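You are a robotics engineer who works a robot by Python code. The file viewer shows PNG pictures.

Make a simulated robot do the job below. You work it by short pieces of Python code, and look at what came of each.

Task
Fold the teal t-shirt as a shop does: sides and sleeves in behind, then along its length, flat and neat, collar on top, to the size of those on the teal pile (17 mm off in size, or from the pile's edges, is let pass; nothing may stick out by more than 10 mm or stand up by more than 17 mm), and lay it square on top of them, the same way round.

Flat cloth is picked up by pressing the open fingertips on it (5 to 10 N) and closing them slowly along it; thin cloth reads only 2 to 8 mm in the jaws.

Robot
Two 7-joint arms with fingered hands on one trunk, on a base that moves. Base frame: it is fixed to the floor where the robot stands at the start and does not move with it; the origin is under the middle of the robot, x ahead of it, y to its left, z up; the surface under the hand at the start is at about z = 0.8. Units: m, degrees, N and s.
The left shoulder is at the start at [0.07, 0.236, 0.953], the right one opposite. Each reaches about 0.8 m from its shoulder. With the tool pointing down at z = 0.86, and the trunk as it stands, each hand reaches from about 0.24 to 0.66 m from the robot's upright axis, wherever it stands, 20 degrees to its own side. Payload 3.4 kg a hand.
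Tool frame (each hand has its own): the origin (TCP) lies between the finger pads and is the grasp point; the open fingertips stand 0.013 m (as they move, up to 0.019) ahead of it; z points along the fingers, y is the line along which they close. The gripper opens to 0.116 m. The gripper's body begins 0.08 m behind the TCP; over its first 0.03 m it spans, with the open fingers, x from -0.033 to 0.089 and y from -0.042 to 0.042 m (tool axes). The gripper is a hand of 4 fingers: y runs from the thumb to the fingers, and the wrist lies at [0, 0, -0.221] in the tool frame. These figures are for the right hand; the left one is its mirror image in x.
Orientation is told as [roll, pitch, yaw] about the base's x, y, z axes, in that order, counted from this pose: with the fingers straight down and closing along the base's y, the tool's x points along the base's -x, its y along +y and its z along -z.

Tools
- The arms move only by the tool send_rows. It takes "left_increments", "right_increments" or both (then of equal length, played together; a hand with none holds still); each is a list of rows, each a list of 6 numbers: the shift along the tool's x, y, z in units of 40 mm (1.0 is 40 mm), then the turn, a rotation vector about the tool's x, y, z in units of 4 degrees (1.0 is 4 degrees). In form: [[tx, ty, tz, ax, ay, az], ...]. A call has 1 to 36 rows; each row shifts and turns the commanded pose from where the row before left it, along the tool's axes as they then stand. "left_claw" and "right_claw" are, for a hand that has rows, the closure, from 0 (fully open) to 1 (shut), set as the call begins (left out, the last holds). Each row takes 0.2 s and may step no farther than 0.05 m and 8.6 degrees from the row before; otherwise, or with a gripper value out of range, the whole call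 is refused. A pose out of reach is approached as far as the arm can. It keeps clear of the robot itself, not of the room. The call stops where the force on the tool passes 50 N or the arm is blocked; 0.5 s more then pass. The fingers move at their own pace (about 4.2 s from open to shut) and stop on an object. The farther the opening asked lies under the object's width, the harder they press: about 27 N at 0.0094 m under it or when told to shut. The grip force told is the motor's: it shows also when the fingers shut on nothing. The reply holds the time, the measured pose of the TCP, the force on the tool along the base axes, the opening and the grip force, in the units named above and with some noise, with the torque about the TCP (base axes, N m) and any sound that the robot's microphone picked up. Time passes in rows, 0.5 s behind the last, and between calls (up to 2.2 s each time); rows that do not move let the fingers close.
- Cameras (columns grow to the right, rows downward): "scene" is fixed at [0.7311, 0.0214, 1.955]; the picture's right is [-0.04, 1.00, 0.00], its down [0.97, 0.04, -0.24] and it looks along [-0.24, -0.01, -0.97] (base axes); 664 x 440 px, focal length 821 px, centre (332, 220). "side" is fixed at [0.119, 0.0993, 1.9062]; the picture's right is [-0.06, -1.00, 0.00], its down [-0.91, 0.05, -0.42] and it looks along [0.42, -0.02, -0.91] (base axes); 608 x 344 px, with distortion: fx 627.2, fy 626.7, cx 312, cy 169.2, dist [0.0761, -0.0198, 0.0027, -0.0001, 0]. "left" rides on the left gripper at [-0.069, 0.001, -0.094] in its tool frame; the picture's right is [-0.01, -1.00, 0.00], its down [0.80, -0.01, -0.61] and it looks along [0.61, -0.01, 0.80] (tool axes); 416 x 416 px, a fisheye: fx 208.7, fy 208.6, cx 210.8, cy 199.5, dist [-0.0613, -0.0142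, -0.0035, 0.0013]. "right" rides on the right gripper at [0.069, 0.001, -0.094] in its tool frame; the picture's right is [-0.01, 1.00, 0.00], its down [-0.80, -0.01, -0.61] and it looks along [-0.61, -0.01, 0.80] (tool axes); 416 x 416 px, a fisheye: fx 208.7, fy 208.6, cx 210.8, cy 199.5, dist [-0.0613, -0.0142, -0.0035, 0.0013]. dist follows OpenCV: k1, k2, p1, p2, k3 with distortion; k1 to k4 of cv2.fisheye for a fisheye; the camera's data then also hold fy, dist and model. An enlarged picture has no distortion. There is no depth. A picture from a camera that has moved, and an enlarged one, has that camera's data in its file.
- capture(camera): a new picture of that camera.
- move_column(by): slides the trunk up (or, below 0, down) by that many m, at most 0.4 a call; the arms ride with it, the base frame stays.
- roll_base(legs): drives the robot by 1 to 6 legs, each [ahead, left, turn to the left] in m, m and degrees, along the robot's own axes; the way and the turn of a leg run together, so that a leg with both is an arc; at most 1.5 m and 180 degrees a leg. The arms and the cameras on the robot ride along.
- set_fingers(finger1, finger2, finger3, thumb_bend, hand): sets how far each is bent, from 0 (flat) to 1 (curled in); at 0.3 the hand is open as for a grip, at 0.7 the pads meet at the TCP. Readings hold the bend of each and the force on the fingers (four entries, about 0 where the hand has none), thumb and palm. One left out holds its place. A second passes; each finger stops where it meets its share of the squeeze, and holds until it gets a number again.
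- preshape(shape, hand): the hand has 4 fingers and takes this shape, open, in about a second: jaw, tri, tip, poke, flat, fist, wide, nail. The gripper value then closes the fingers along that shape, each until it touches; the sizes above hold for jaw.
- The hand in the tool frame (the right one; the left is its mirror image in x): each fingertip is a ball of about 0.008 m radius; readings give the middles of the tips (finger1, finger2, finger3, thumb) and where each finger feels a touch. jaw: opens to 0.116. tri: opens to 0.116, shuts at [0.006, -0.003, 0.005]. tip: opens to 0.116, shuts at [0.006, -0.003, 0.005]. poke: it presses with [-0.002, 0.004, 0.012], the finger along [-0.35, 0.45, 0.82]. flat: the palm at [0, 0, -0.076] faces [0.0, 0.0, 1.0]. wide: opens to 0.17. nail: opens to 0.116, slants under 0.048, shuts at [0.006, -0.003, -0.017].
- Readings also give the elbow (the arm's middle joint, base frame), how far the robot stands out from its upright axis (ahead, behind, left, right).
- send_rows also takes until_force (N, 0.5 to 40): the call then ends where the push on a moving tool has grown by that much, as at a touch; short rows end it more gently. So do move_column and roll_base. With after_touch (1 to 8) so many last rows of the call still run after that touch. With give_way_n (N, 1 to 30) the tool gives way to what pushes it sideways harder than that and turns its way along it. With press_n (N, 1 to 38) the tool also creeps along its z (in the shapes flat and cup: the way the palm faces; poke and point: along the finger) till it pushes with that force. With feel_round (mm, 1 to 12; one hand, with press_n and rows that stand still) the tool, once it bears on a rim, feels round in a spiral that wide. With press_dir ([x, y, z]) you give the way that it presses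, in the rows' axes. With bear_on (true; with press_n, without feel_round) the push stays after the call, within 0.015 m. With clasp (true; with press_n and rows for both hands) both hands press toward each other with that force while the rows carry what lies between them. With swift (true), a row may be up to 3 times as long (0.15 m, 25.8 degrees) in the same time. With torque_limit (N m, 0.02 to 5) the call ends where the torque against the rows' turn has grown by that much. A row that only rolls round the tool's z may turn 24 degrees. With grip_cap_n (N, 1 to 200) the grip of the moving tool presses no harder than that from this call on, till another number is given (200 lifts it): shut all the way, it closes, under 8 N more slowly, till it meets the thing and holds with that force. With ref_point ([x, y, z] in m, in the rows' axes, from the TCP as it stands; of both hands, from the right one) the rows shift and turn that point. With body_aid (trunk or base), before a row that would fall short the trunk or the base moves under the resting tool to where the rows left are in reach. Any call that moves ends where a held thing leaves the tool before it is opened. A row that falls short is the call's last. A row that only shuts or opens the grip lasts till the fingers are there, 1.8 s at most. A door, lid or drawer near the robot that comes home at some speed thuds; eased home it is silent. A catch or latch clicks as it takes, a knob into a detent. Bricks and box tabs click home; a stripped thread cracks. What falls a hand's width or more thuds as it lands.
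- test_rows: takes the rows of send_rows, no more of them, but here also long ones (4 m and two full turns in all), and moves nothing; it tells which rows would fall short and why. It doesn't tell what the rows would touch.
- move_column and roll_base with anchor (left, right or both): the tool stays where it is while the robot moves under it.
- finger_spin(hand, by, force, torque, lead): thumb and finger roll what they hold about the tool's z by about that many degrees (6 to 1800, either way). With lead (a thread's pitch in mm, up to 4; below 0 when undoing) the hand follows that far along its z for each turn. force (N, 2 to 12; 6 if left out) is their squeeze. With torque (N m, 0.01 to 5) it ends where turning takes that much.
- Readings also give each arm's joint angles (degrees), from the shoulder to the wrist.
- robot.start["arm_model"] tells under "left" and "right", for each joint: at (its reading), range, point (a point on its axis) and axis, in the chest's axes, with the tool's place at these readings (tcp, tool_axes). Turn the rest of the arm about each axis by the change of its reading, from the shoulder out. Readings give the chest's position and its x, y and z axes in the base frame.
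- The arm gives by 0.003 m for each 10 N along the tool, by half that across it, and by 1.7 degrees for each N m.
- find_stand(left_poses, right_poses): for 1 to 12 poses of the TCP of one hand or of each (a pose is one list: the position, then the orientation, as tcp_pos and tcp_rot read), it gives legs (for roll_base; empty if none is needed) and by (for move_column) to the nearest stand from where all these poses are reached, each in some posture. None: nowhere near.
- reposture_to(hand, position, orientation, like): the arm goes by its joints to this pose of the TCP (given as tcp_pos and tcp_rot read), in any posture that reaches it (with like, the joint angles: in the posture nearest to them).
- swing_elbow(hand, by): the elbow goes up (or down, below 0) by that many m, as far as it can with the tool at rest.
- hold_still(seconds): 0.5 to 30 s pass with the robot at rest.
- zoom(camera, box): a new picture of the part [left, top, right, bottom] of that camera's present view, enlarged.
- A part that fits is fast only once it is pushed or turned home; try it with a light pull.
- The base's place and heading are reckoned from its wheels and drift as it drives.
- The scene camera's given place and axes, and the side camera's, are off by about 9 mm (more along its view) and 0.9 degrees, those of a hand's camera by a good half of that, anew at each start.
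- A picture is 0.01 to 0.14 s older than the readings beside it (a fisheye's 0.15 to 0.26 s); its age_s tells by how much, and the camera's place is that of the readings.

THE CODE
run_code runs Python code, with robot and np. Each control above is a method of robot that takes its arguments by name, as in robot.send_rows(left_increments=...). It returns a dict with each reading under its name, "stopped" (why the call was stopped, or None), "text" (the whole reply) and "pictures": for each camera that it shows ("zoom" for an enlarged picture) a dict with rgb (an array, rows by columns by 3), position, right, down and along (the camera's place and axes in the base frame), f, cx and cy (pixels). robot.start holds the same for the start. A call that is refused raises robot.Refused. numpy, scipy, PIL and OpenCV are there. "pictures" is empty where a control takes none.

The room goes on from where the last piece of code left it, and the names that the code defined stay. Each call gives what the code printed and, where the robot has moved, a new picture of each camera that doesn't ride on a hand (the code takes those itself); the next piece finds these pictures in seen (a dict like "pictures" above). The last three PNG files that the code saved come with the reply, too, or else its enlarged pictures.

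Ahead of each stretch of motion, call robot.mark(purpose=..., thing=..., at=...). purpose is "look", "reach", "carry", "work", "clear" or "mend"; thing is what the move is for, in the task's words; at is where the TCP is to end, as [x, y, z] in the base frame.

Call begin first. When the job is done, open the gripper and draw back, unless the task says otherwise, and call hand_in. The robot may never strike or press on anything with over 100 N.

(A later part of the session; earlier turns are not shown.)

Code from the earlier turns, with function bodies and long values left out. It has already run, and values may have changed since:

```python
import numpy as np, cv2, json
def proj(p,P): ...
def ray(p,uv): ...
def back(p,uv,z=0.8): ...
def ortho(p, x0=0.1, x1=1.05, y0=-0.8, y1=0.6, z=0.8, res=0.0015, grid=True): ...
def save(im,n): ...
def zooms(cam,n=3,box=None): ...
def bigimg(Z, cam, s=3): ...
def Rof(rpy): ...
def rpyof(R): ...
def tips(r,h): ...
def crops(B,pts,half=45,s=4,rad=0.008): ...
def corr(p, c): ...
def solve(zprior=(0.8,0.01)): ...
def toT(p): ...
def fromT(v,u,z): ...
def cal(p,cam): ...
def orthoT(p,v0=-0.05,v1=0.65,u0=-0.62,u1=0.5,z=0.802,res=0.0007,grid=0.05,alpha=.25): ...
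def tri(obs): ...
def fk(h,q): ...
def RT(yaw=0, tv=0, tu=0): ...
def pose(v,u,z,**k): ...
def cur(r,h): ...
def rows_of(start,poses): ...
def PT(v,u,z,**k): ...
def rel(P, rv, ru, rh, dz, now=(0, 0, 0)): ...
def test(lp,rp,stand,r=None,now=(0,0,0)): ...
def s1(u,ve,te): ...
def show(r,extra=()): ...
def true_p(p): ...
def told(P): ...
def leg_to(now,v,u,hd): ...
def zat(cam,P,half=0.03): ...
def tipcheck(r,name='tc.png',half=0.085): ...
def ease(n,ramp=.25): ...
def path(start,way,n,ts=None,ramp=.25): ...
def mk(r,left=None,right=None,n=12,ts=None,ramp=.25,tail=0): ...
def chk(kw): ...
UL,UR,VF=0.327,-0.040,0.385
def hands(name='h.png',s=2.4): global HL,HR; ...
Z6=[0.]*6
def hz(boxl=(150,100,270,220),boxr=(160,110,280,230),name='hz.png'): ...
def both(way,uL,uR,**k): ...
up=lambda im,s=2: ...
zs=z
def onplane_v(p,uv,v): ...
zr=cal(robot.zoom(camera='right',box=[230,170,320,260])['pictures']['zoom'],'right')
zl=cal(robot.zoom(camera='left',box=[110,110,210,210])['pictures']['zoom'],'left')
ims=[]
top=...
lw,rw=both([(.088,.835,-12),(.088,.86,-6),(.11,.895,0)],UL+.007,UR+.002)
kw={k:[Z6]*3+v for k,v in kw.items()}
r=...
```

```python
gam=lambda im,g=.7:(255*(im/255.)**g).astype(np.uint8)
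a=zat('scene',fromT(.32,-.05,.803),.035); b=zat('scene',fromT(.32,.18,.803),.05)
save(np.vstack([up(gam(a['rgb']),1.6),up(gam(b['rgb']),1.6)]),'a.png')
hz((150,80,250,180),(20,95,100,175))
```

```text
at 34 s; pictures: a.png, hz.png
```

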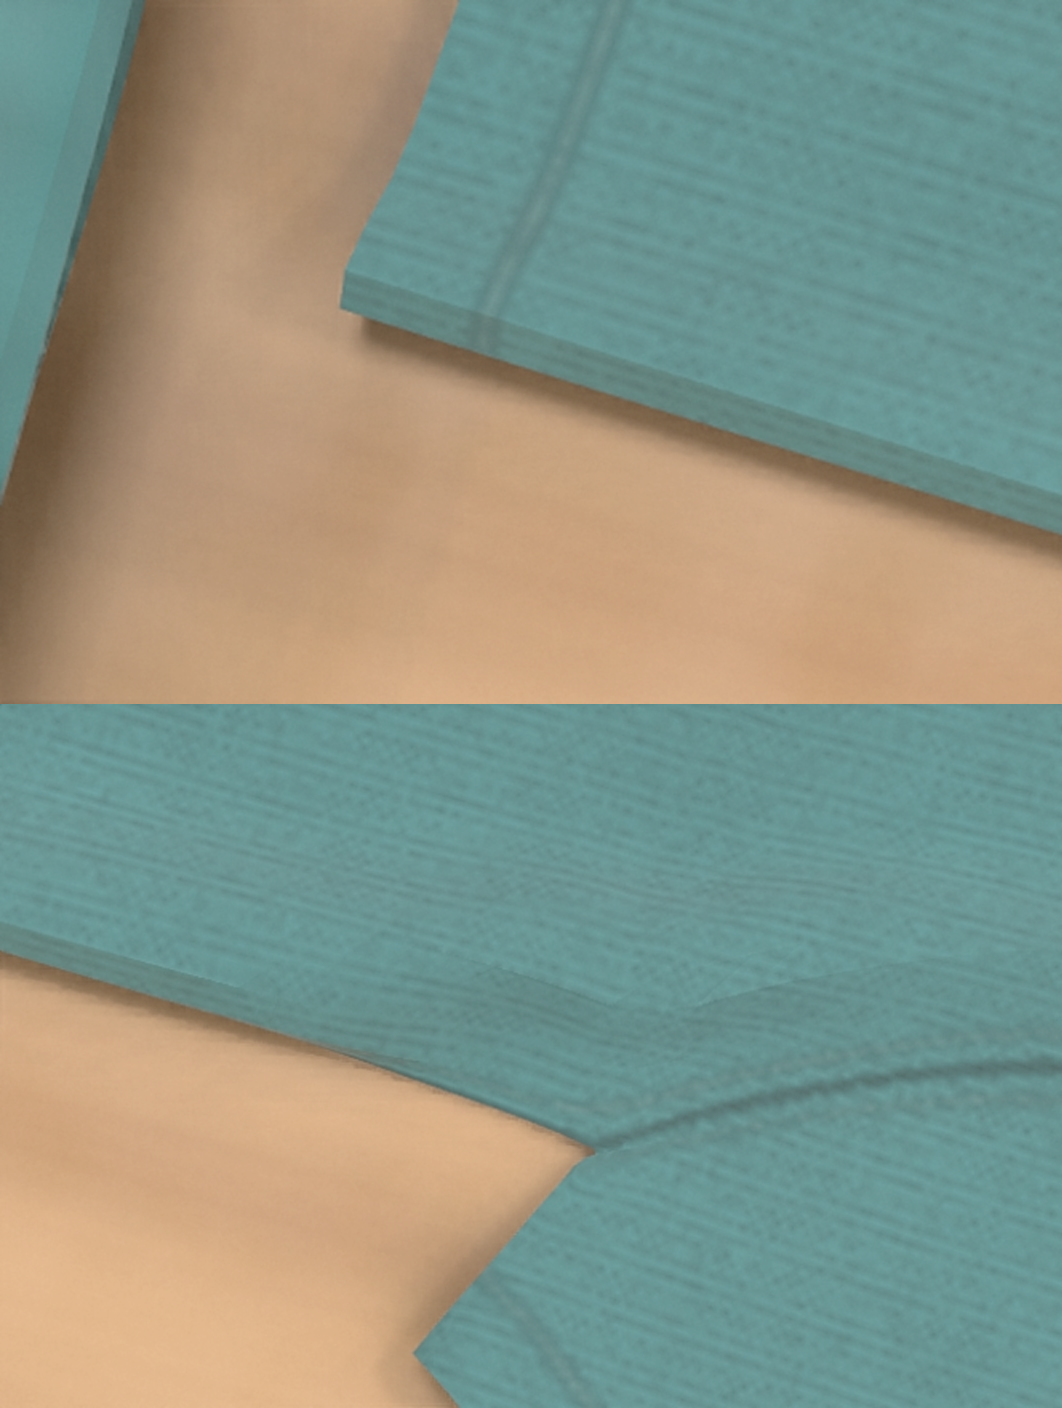

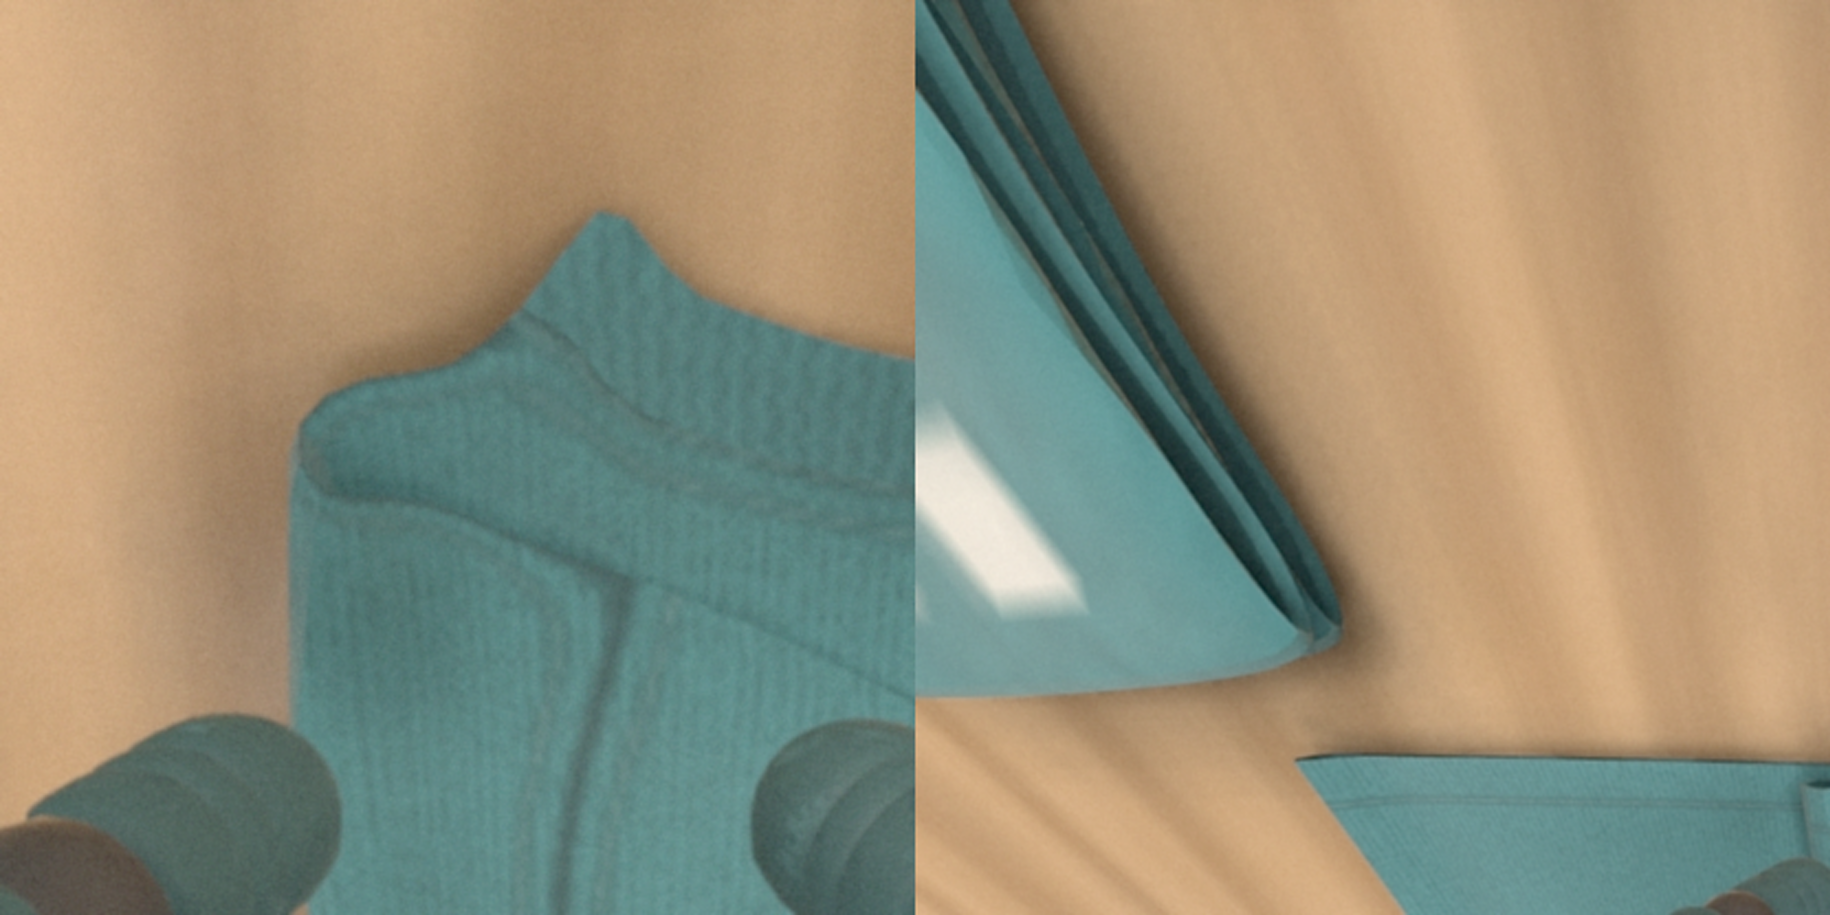

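```python
SL=(0.384,0.258); HM=(0.297,-0.040)
kw=mk(r,[PT(.27,.29,.895,yaw=90),PT(SL[0]-.012,SL[1]+.003,.85,yaw=90),PT(*SL,.822,yaw=90)],[PT(.22,HM[1],.89,yaw=90),PT(HM[0]-.008,HM[1],.85,yaw=90),PT(*HM,.822,yaw=90)],n=12,ts=[0,.48,.86,1])
if chk(kw):
    robot.mark(purpose='reach',thing='teal t-shirt',at=[float(x) for x in fromT(*SL,.815)])
    r=show(robot.send_rows(**kw,left_claw=.79,right_claw=.79),['joint angles','fingertips'])
    hz((140,110,280,250),(150,110,290,250))
```

```text
left_increments 12 max step 0.036480508731556206 deg 0.06247748132080145
right_increments 12 max step 0.024568116434038712 deg 0.044314880484715956
every row is in reach
t 37.3 stopped: None
  left T [0.3845 0.2576] z 0.8225 rot [-0.3, 0.1, 77.1] F [0.2, -0.3, 0.2] w 0.0248 g 0.1 ('joint angles', [75.4, 7.7, -104.6, 40.3, -87.1, 67.9, 33.7]) ('fingertips', [[-0.0186, 0.0199, 0.0037], [0.0188, 0.0198, 0.0054], [0.0203, -0.02, 0.0039], [-0.0191, -0.021, 0.0046]])
  right T [ 0.2972 -0.0401] z 0.8217 rot [0.0, 0.0, 77.1] F [-0.1, 0.0, 0.5] w 0.0241 g 0.1 ('joint angles', [79.1, 36.3, -108.5, 83.3, 83.3, -64.3, -129.8]) ('fingertips', [[0.0194, 0.0197, 0.0049], [-0.0194, 0.0198, 0.0052], [-0.0188, -0.02, 0.0039], [0.0181, -0.0199, 0.0058]])
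at 37 s; pictures: scene, side, hz.png
```

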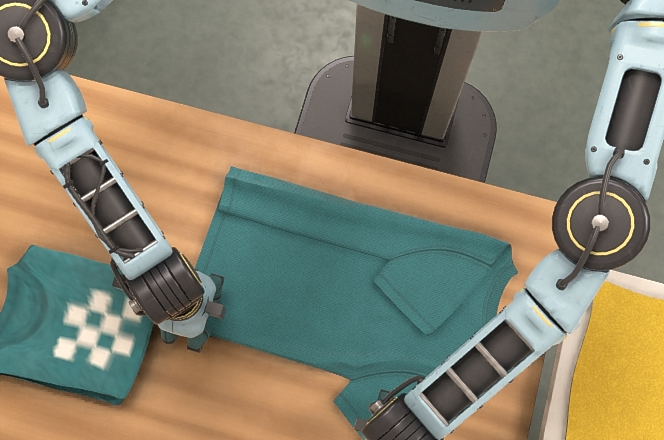

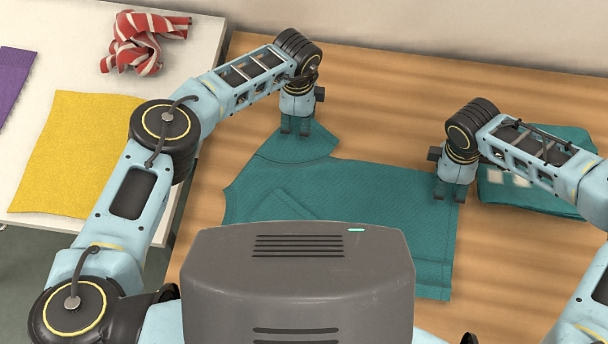

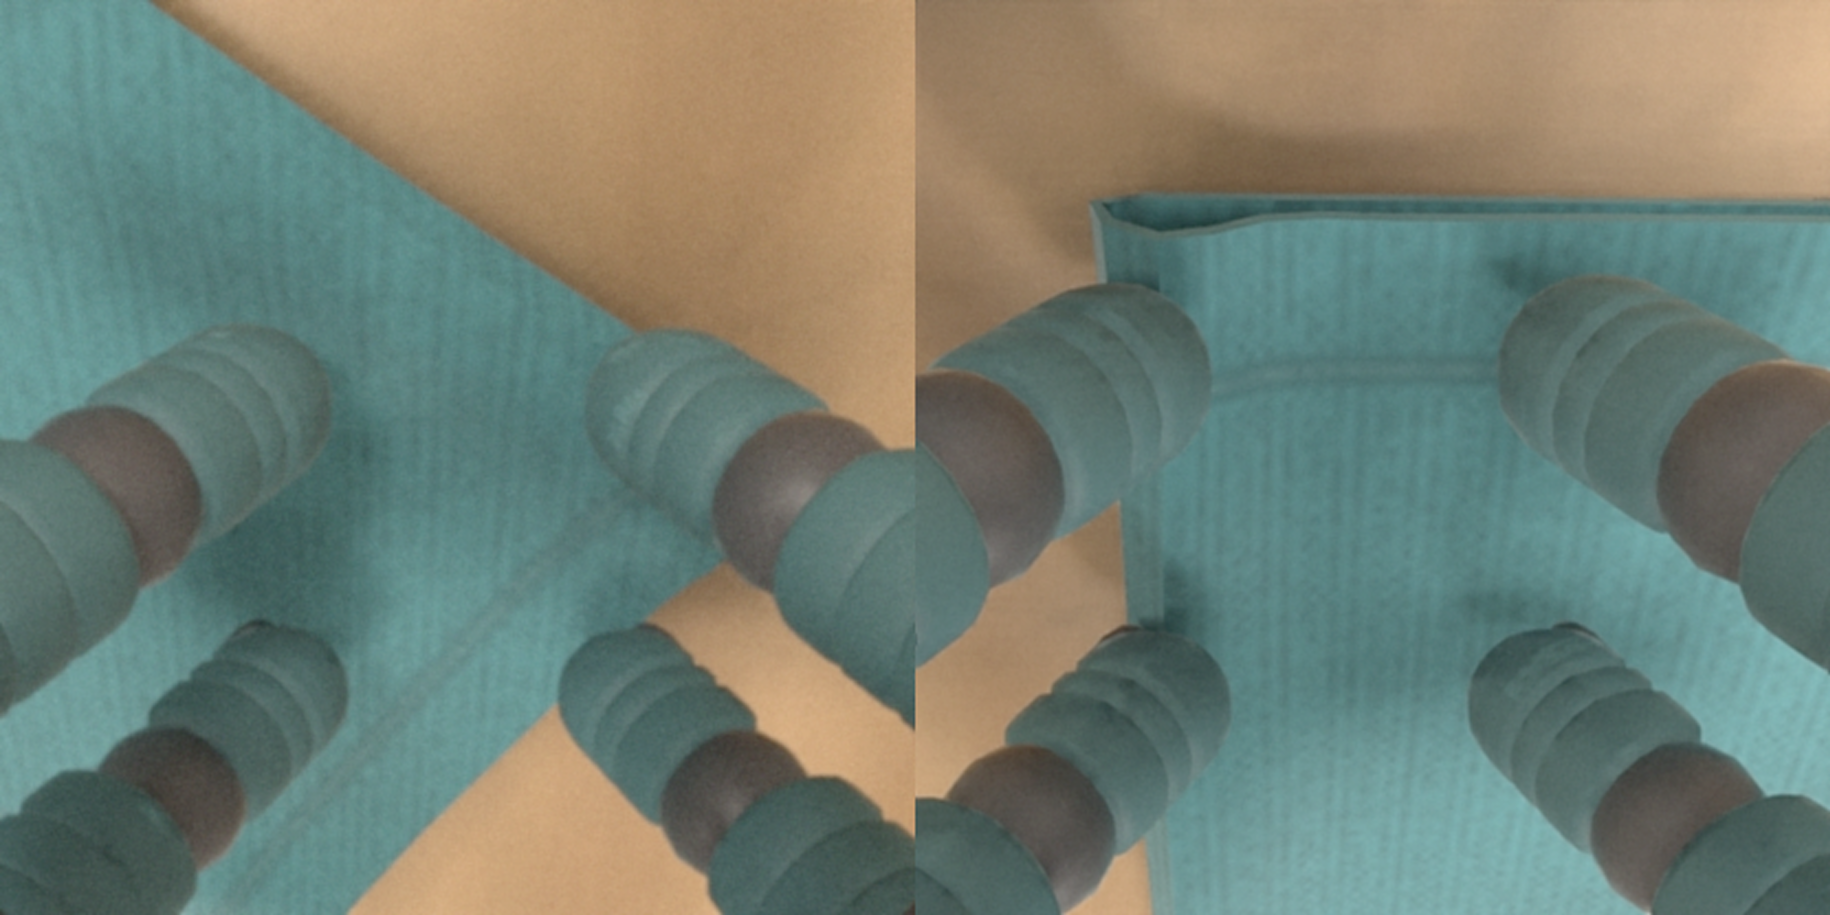

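```python
def pinch(n0=2,d=0.005,F=7,n=7):
    global r
    dn=[[0,0,d/n0/.04,0,0,0]]*n0+[Z6]*3
    r=show(robot.send_rows(left_increments=dn,right_increments=dn,press_n=F))
    if all(3.5<r[h+'_contact_force'][2]<13 for h in('left','right')):
        r=show(robot.send_rows(left_increments=[Z6]*n,right_increments=[Z6]*n,press_n=F,left_claw=1,right_claw=1),['fingertips'])
    else: print('not in touch')
pinch()
hz((140,110,280,250),(150,110,290,250)); top()
```

```text
t 39.1 stopped: None
  left T [0.3844 0.2577] z 0.8154 rot [-0.3, 0.1, 77.2] F [0.1, 0.7, 8.4] w 0.0244 g 0.2
  right T [ 0.2968 -0.0394] z 0.8155 rot [0.0, 0.0, 77.2] F [0.1, -0.8, 7.9] w 0.0255 g 0.1
t 42.2 stopped: None
  left T [0.3842 0.2574] z 0.8164 rot [-0.3, 0.3, 77.1] F [-1.0, 0.4, 7.9] w 0.0 g 27.4 ('fingertips', [[-0.0185, 0.007, 0.0051], [0.0185, 0.008, 0.0062], [0.019, -0.0071, 0.0067], [-0.0192, -0.0021, 0.0043]])
  right T [ 0.2963 -0.0394] z 0.817 rot [0.0, -0.2, 77.1] F [0.5, -0.3, 6.9] w 0.0 g 26.9 ('fingertips', [[0.0188, 0.01, 0.0053], [-0.0192, 0.0101, 0.0058], [-0.02, -0.0064, 0.0059], [0.0186, -0.0056, 0.0064]])
at 44 s; pictures: scene, side, hz.png, top.png
```

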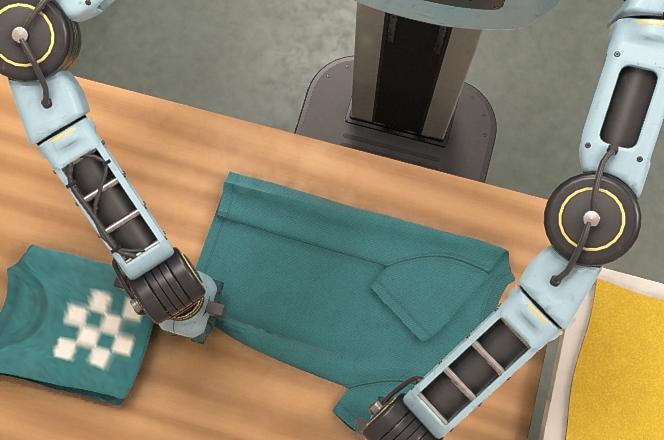

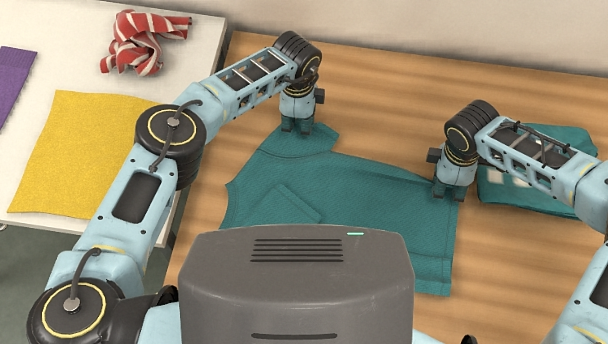

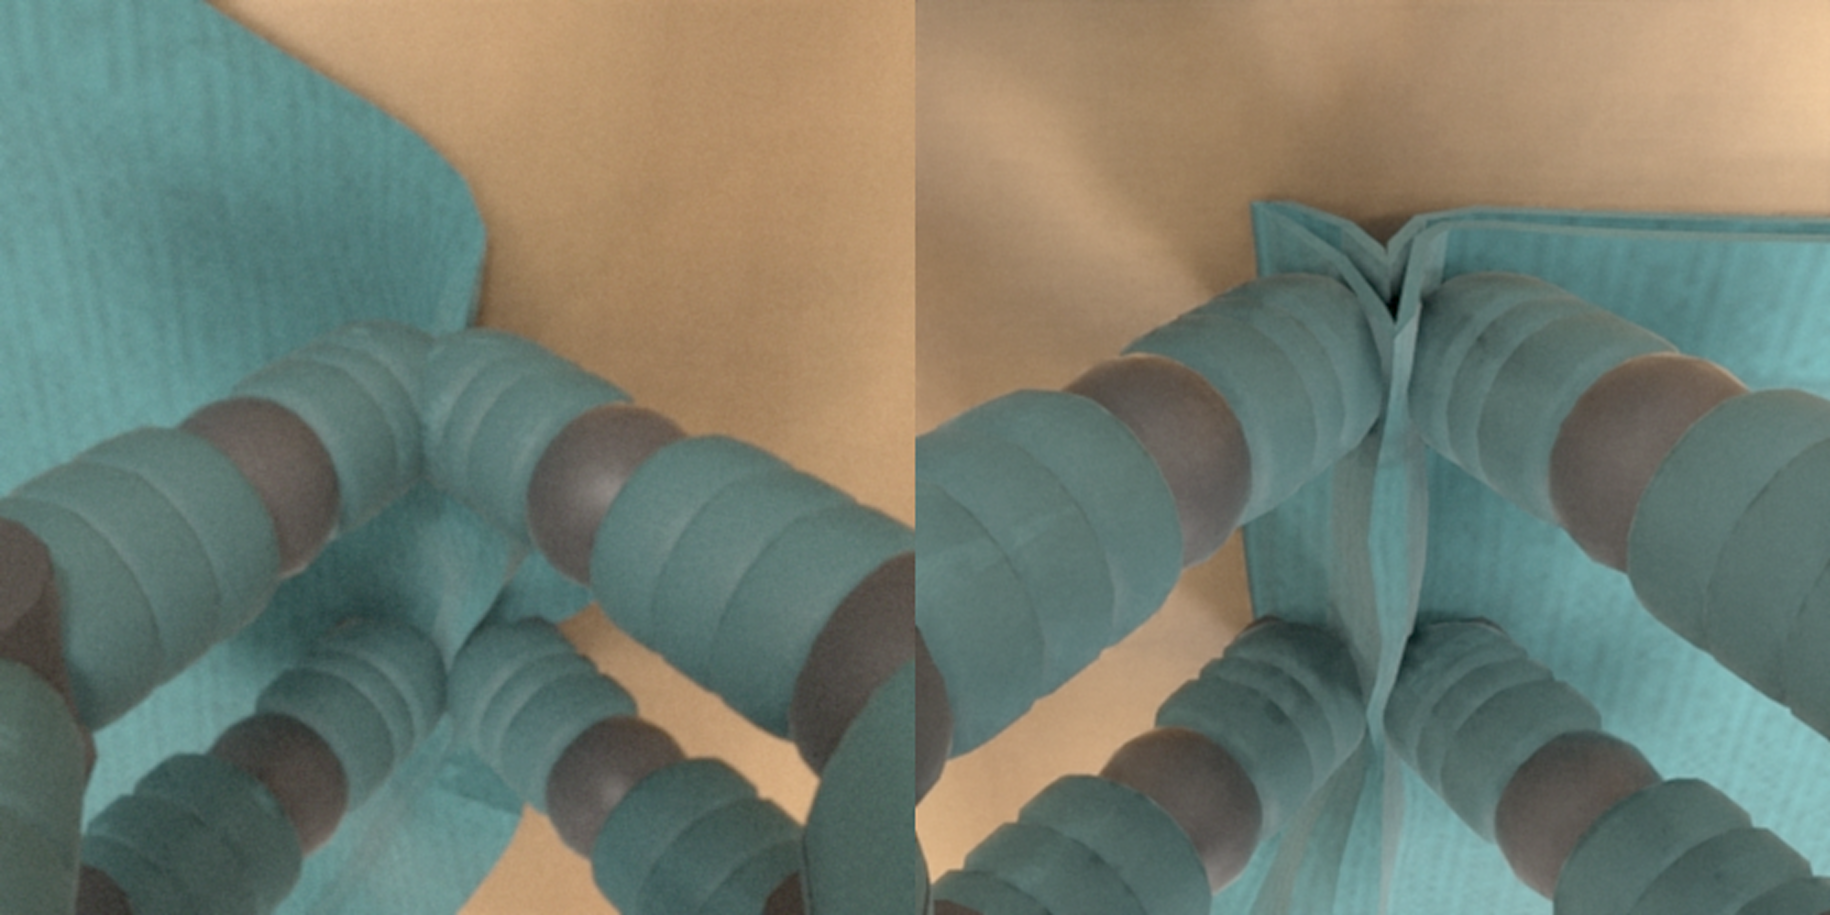

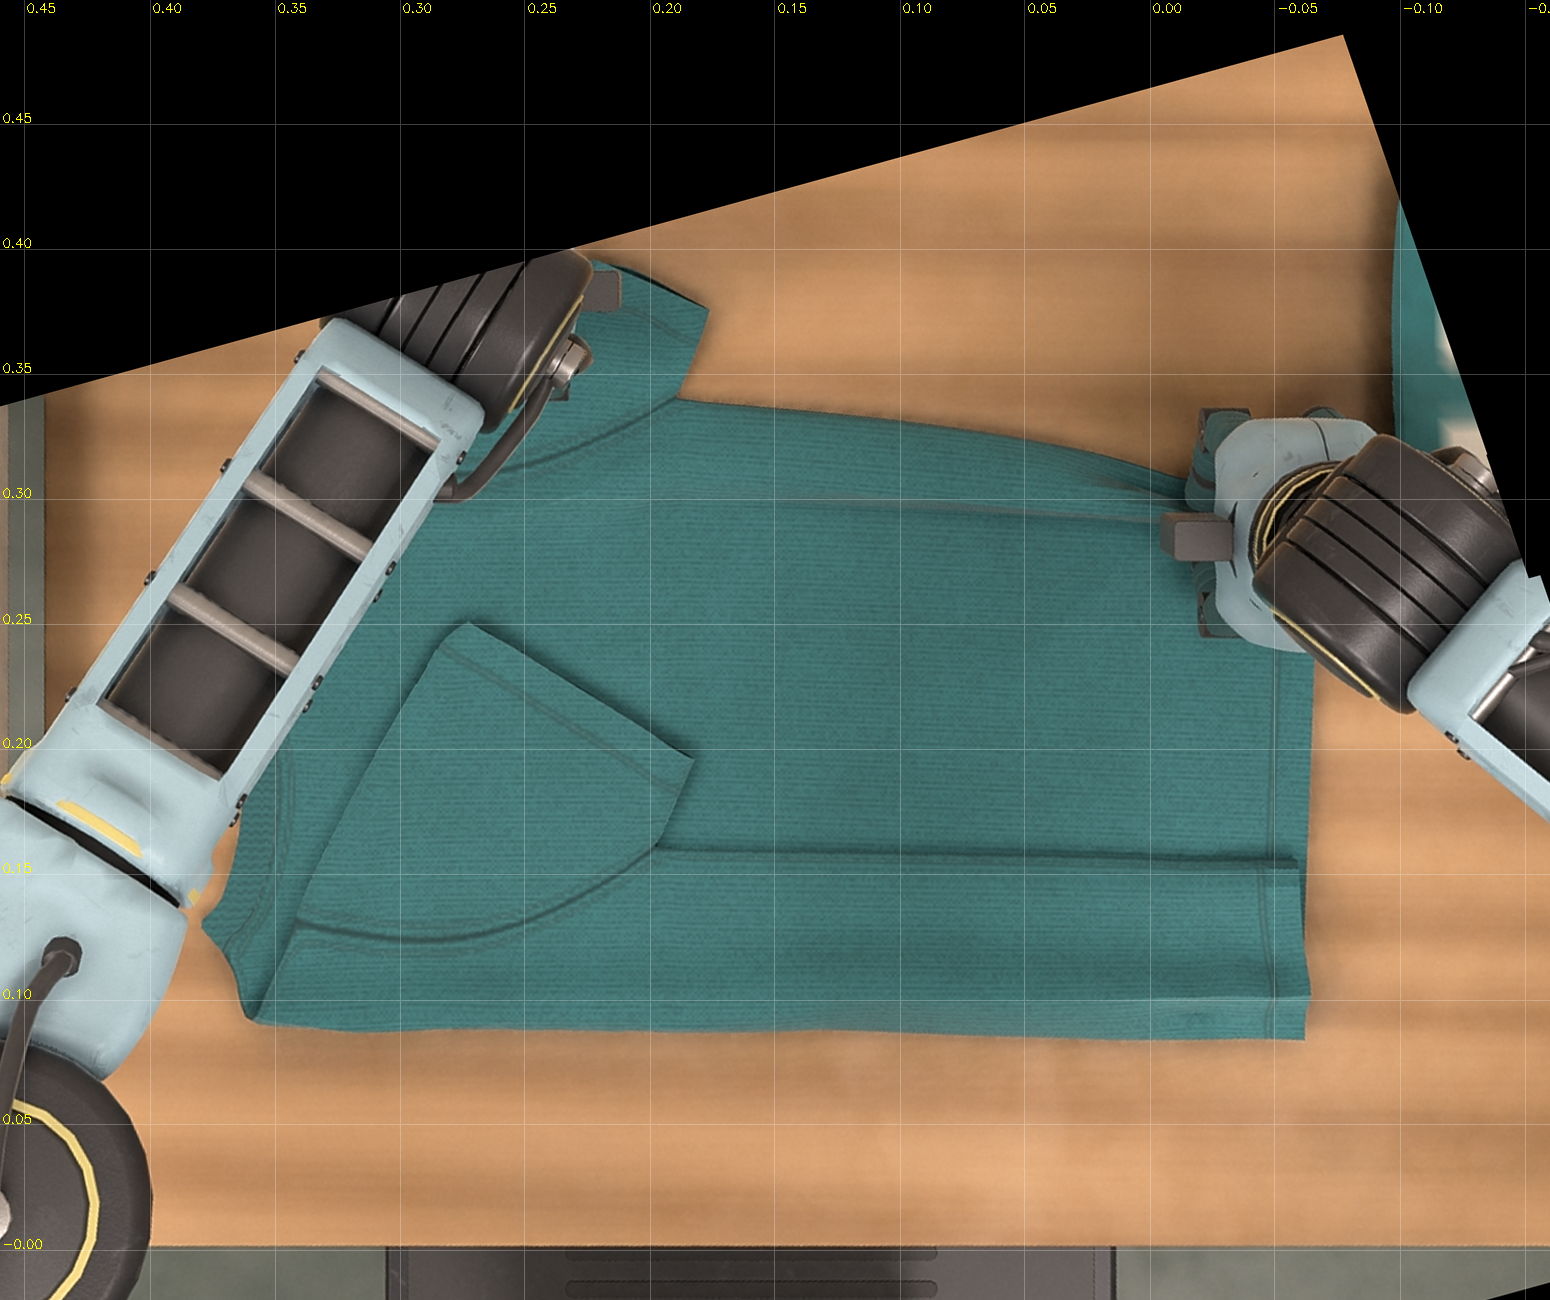

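```python
def arc(v0,v1,u,h,phis,z0=.8165,z1=.826,t1=-15):
    out=[]
    for f in np.radians(phis):
        s=(1-np.cos(f))/2; out.append(PT(v0+(v1-v0)*s,u,z0+(z1-z0)*s+h*np.sin(f),yaw=90,tv=t1*f/np.pi))
    return out
aL=lambda ph:arc(.384,.157,.258,.092,ph); aR=lambda ph:arc(.2965,.238,-.040,.026,ph)
kw=mk(r,aL([15,30,45]),aR([15,30,45]),n=7)
if chk(kw):
    robot.mark(purpose='work',thing='teal t-shirt',at=[float(x) for x in aL([180])[0][0]])
    r=show(robot.send_rows(**kw))
    hz((120,90,300,270),(130,90,310,270)); hands()
```

```text
left_increments 7 max step 0.013879190427730555 deg 0.6955090829783065
right_increments 7 max step 0.003895780492649266 deg 0.706606389343542
every row is in reach
t 48.5 stopped: None
  left T [0.3508 0.2579] z 0.8798 rot [-3.4, -0.2, 77.1] F [0.3, 0.3, 0.4] w 0.0 g 27.5
  right T [ 0.2886 -0.0402] z 0.8335 rot [-3.6, 0.2, 77.1] F [0.8, 0.7, -0.7] w 0.0 g 26.7
at 50 s; pictures: scene, side, hz.png, h.png
```

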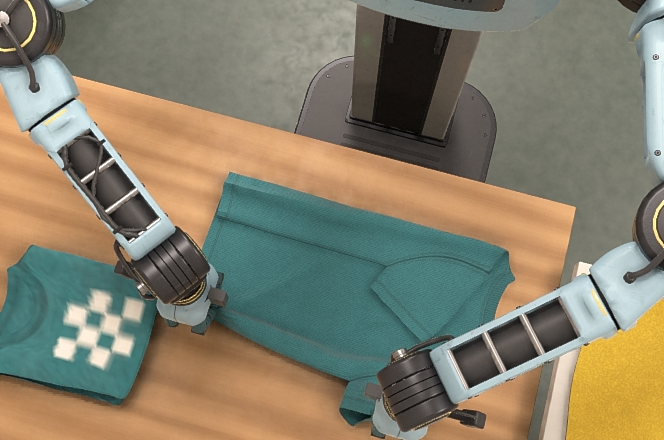

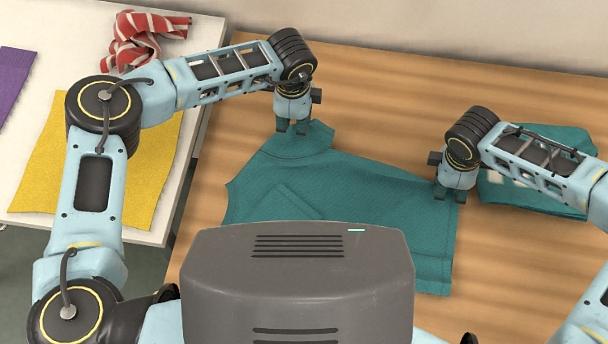

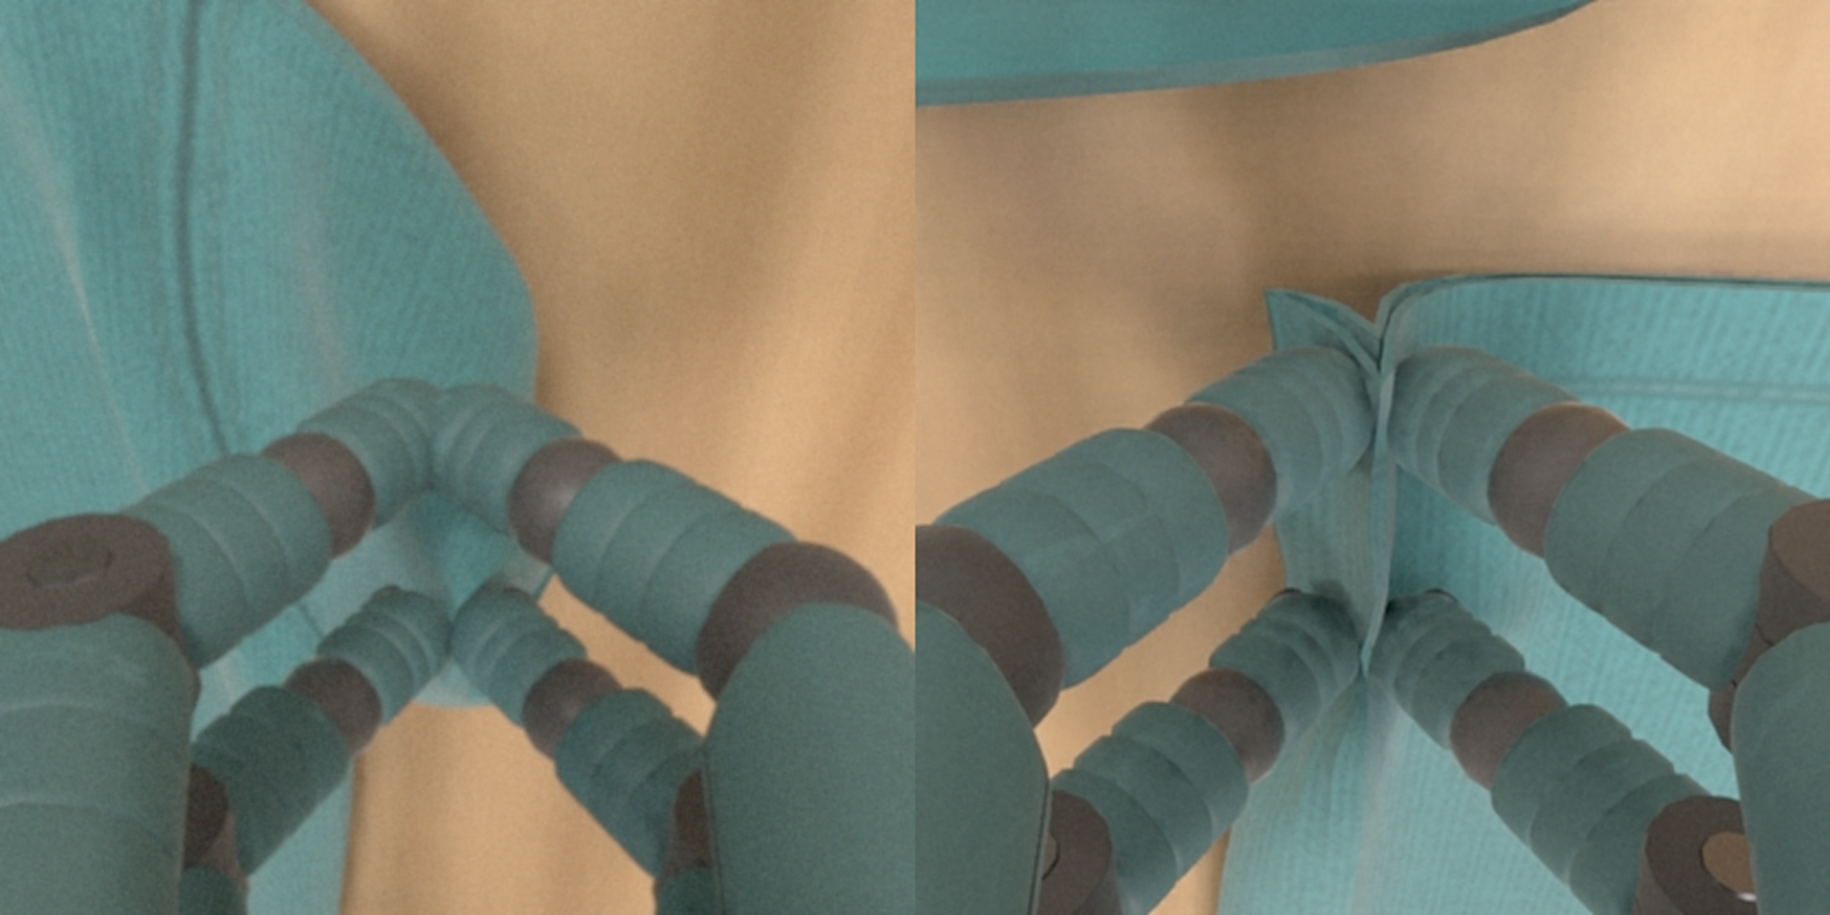

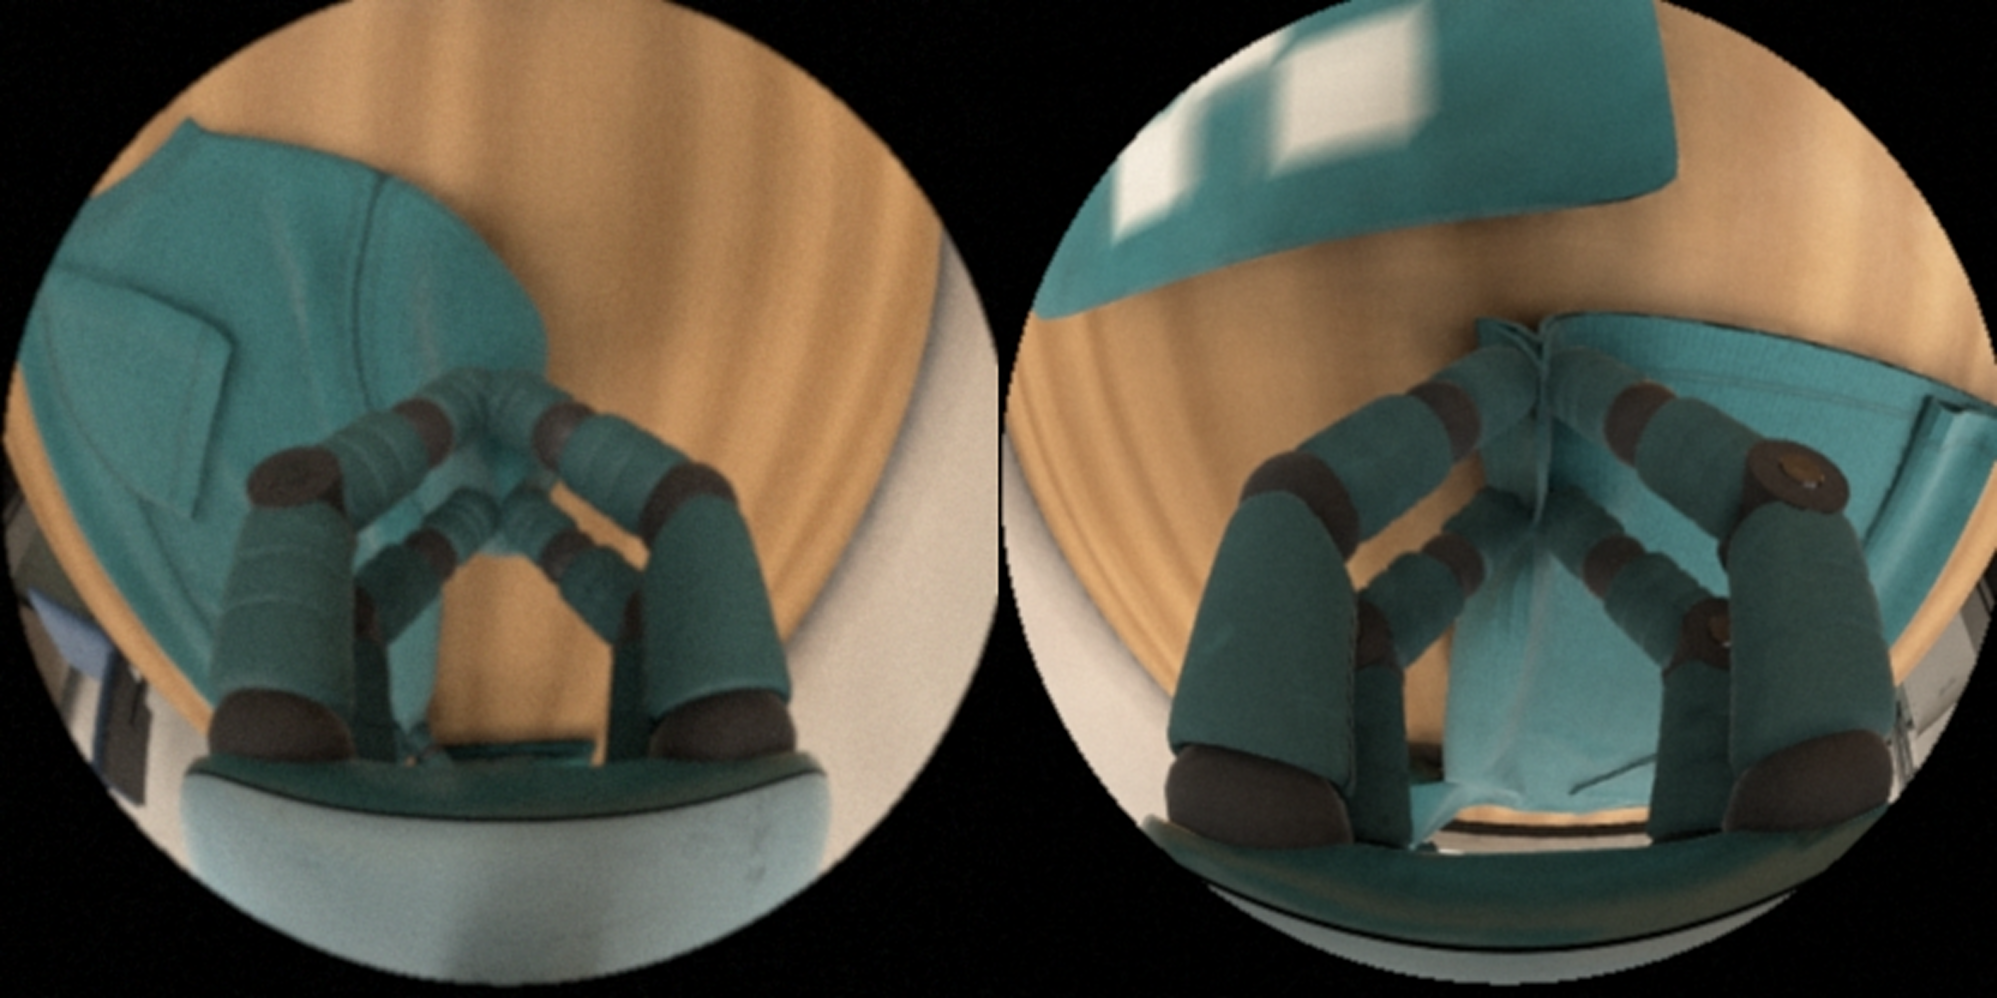

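```python
aL=lambda ph:arc(.384,.157,.260,.102,ph); aR=lambda ph:arc(.2965,.238,-.042,.030,ph)
kw=mk(r,aL([60,80,100,120,140,155]),aR([60,80,100,120,140,155]),n=14)
if chk(kw):
    r=show(robot.send_rows(**kw))
    hands(); top()
```

```text
left_increments 14 max step 0.020389000168065868 deg 0.8906068190660721
right_increments 14 max step 0.005654459103582969 deg 0.9706578765203792
every row is in reach
t 55.3 stopped: None
  left T [0.1681 0.2598] z 0.868 rot [-12.8, -0.2, 77.2] F [-0.2, 0.0, 0.9] w 0.0 g 27.2
  right T [ 0.2407 -0.0422] z 0.8382 rot [-12.8, 0.1, 77.3] F [0.9, 0.4, 0.1] w 0.0 g 26.8
at 57 s; pictures: scene, side, h.png, top.png
```

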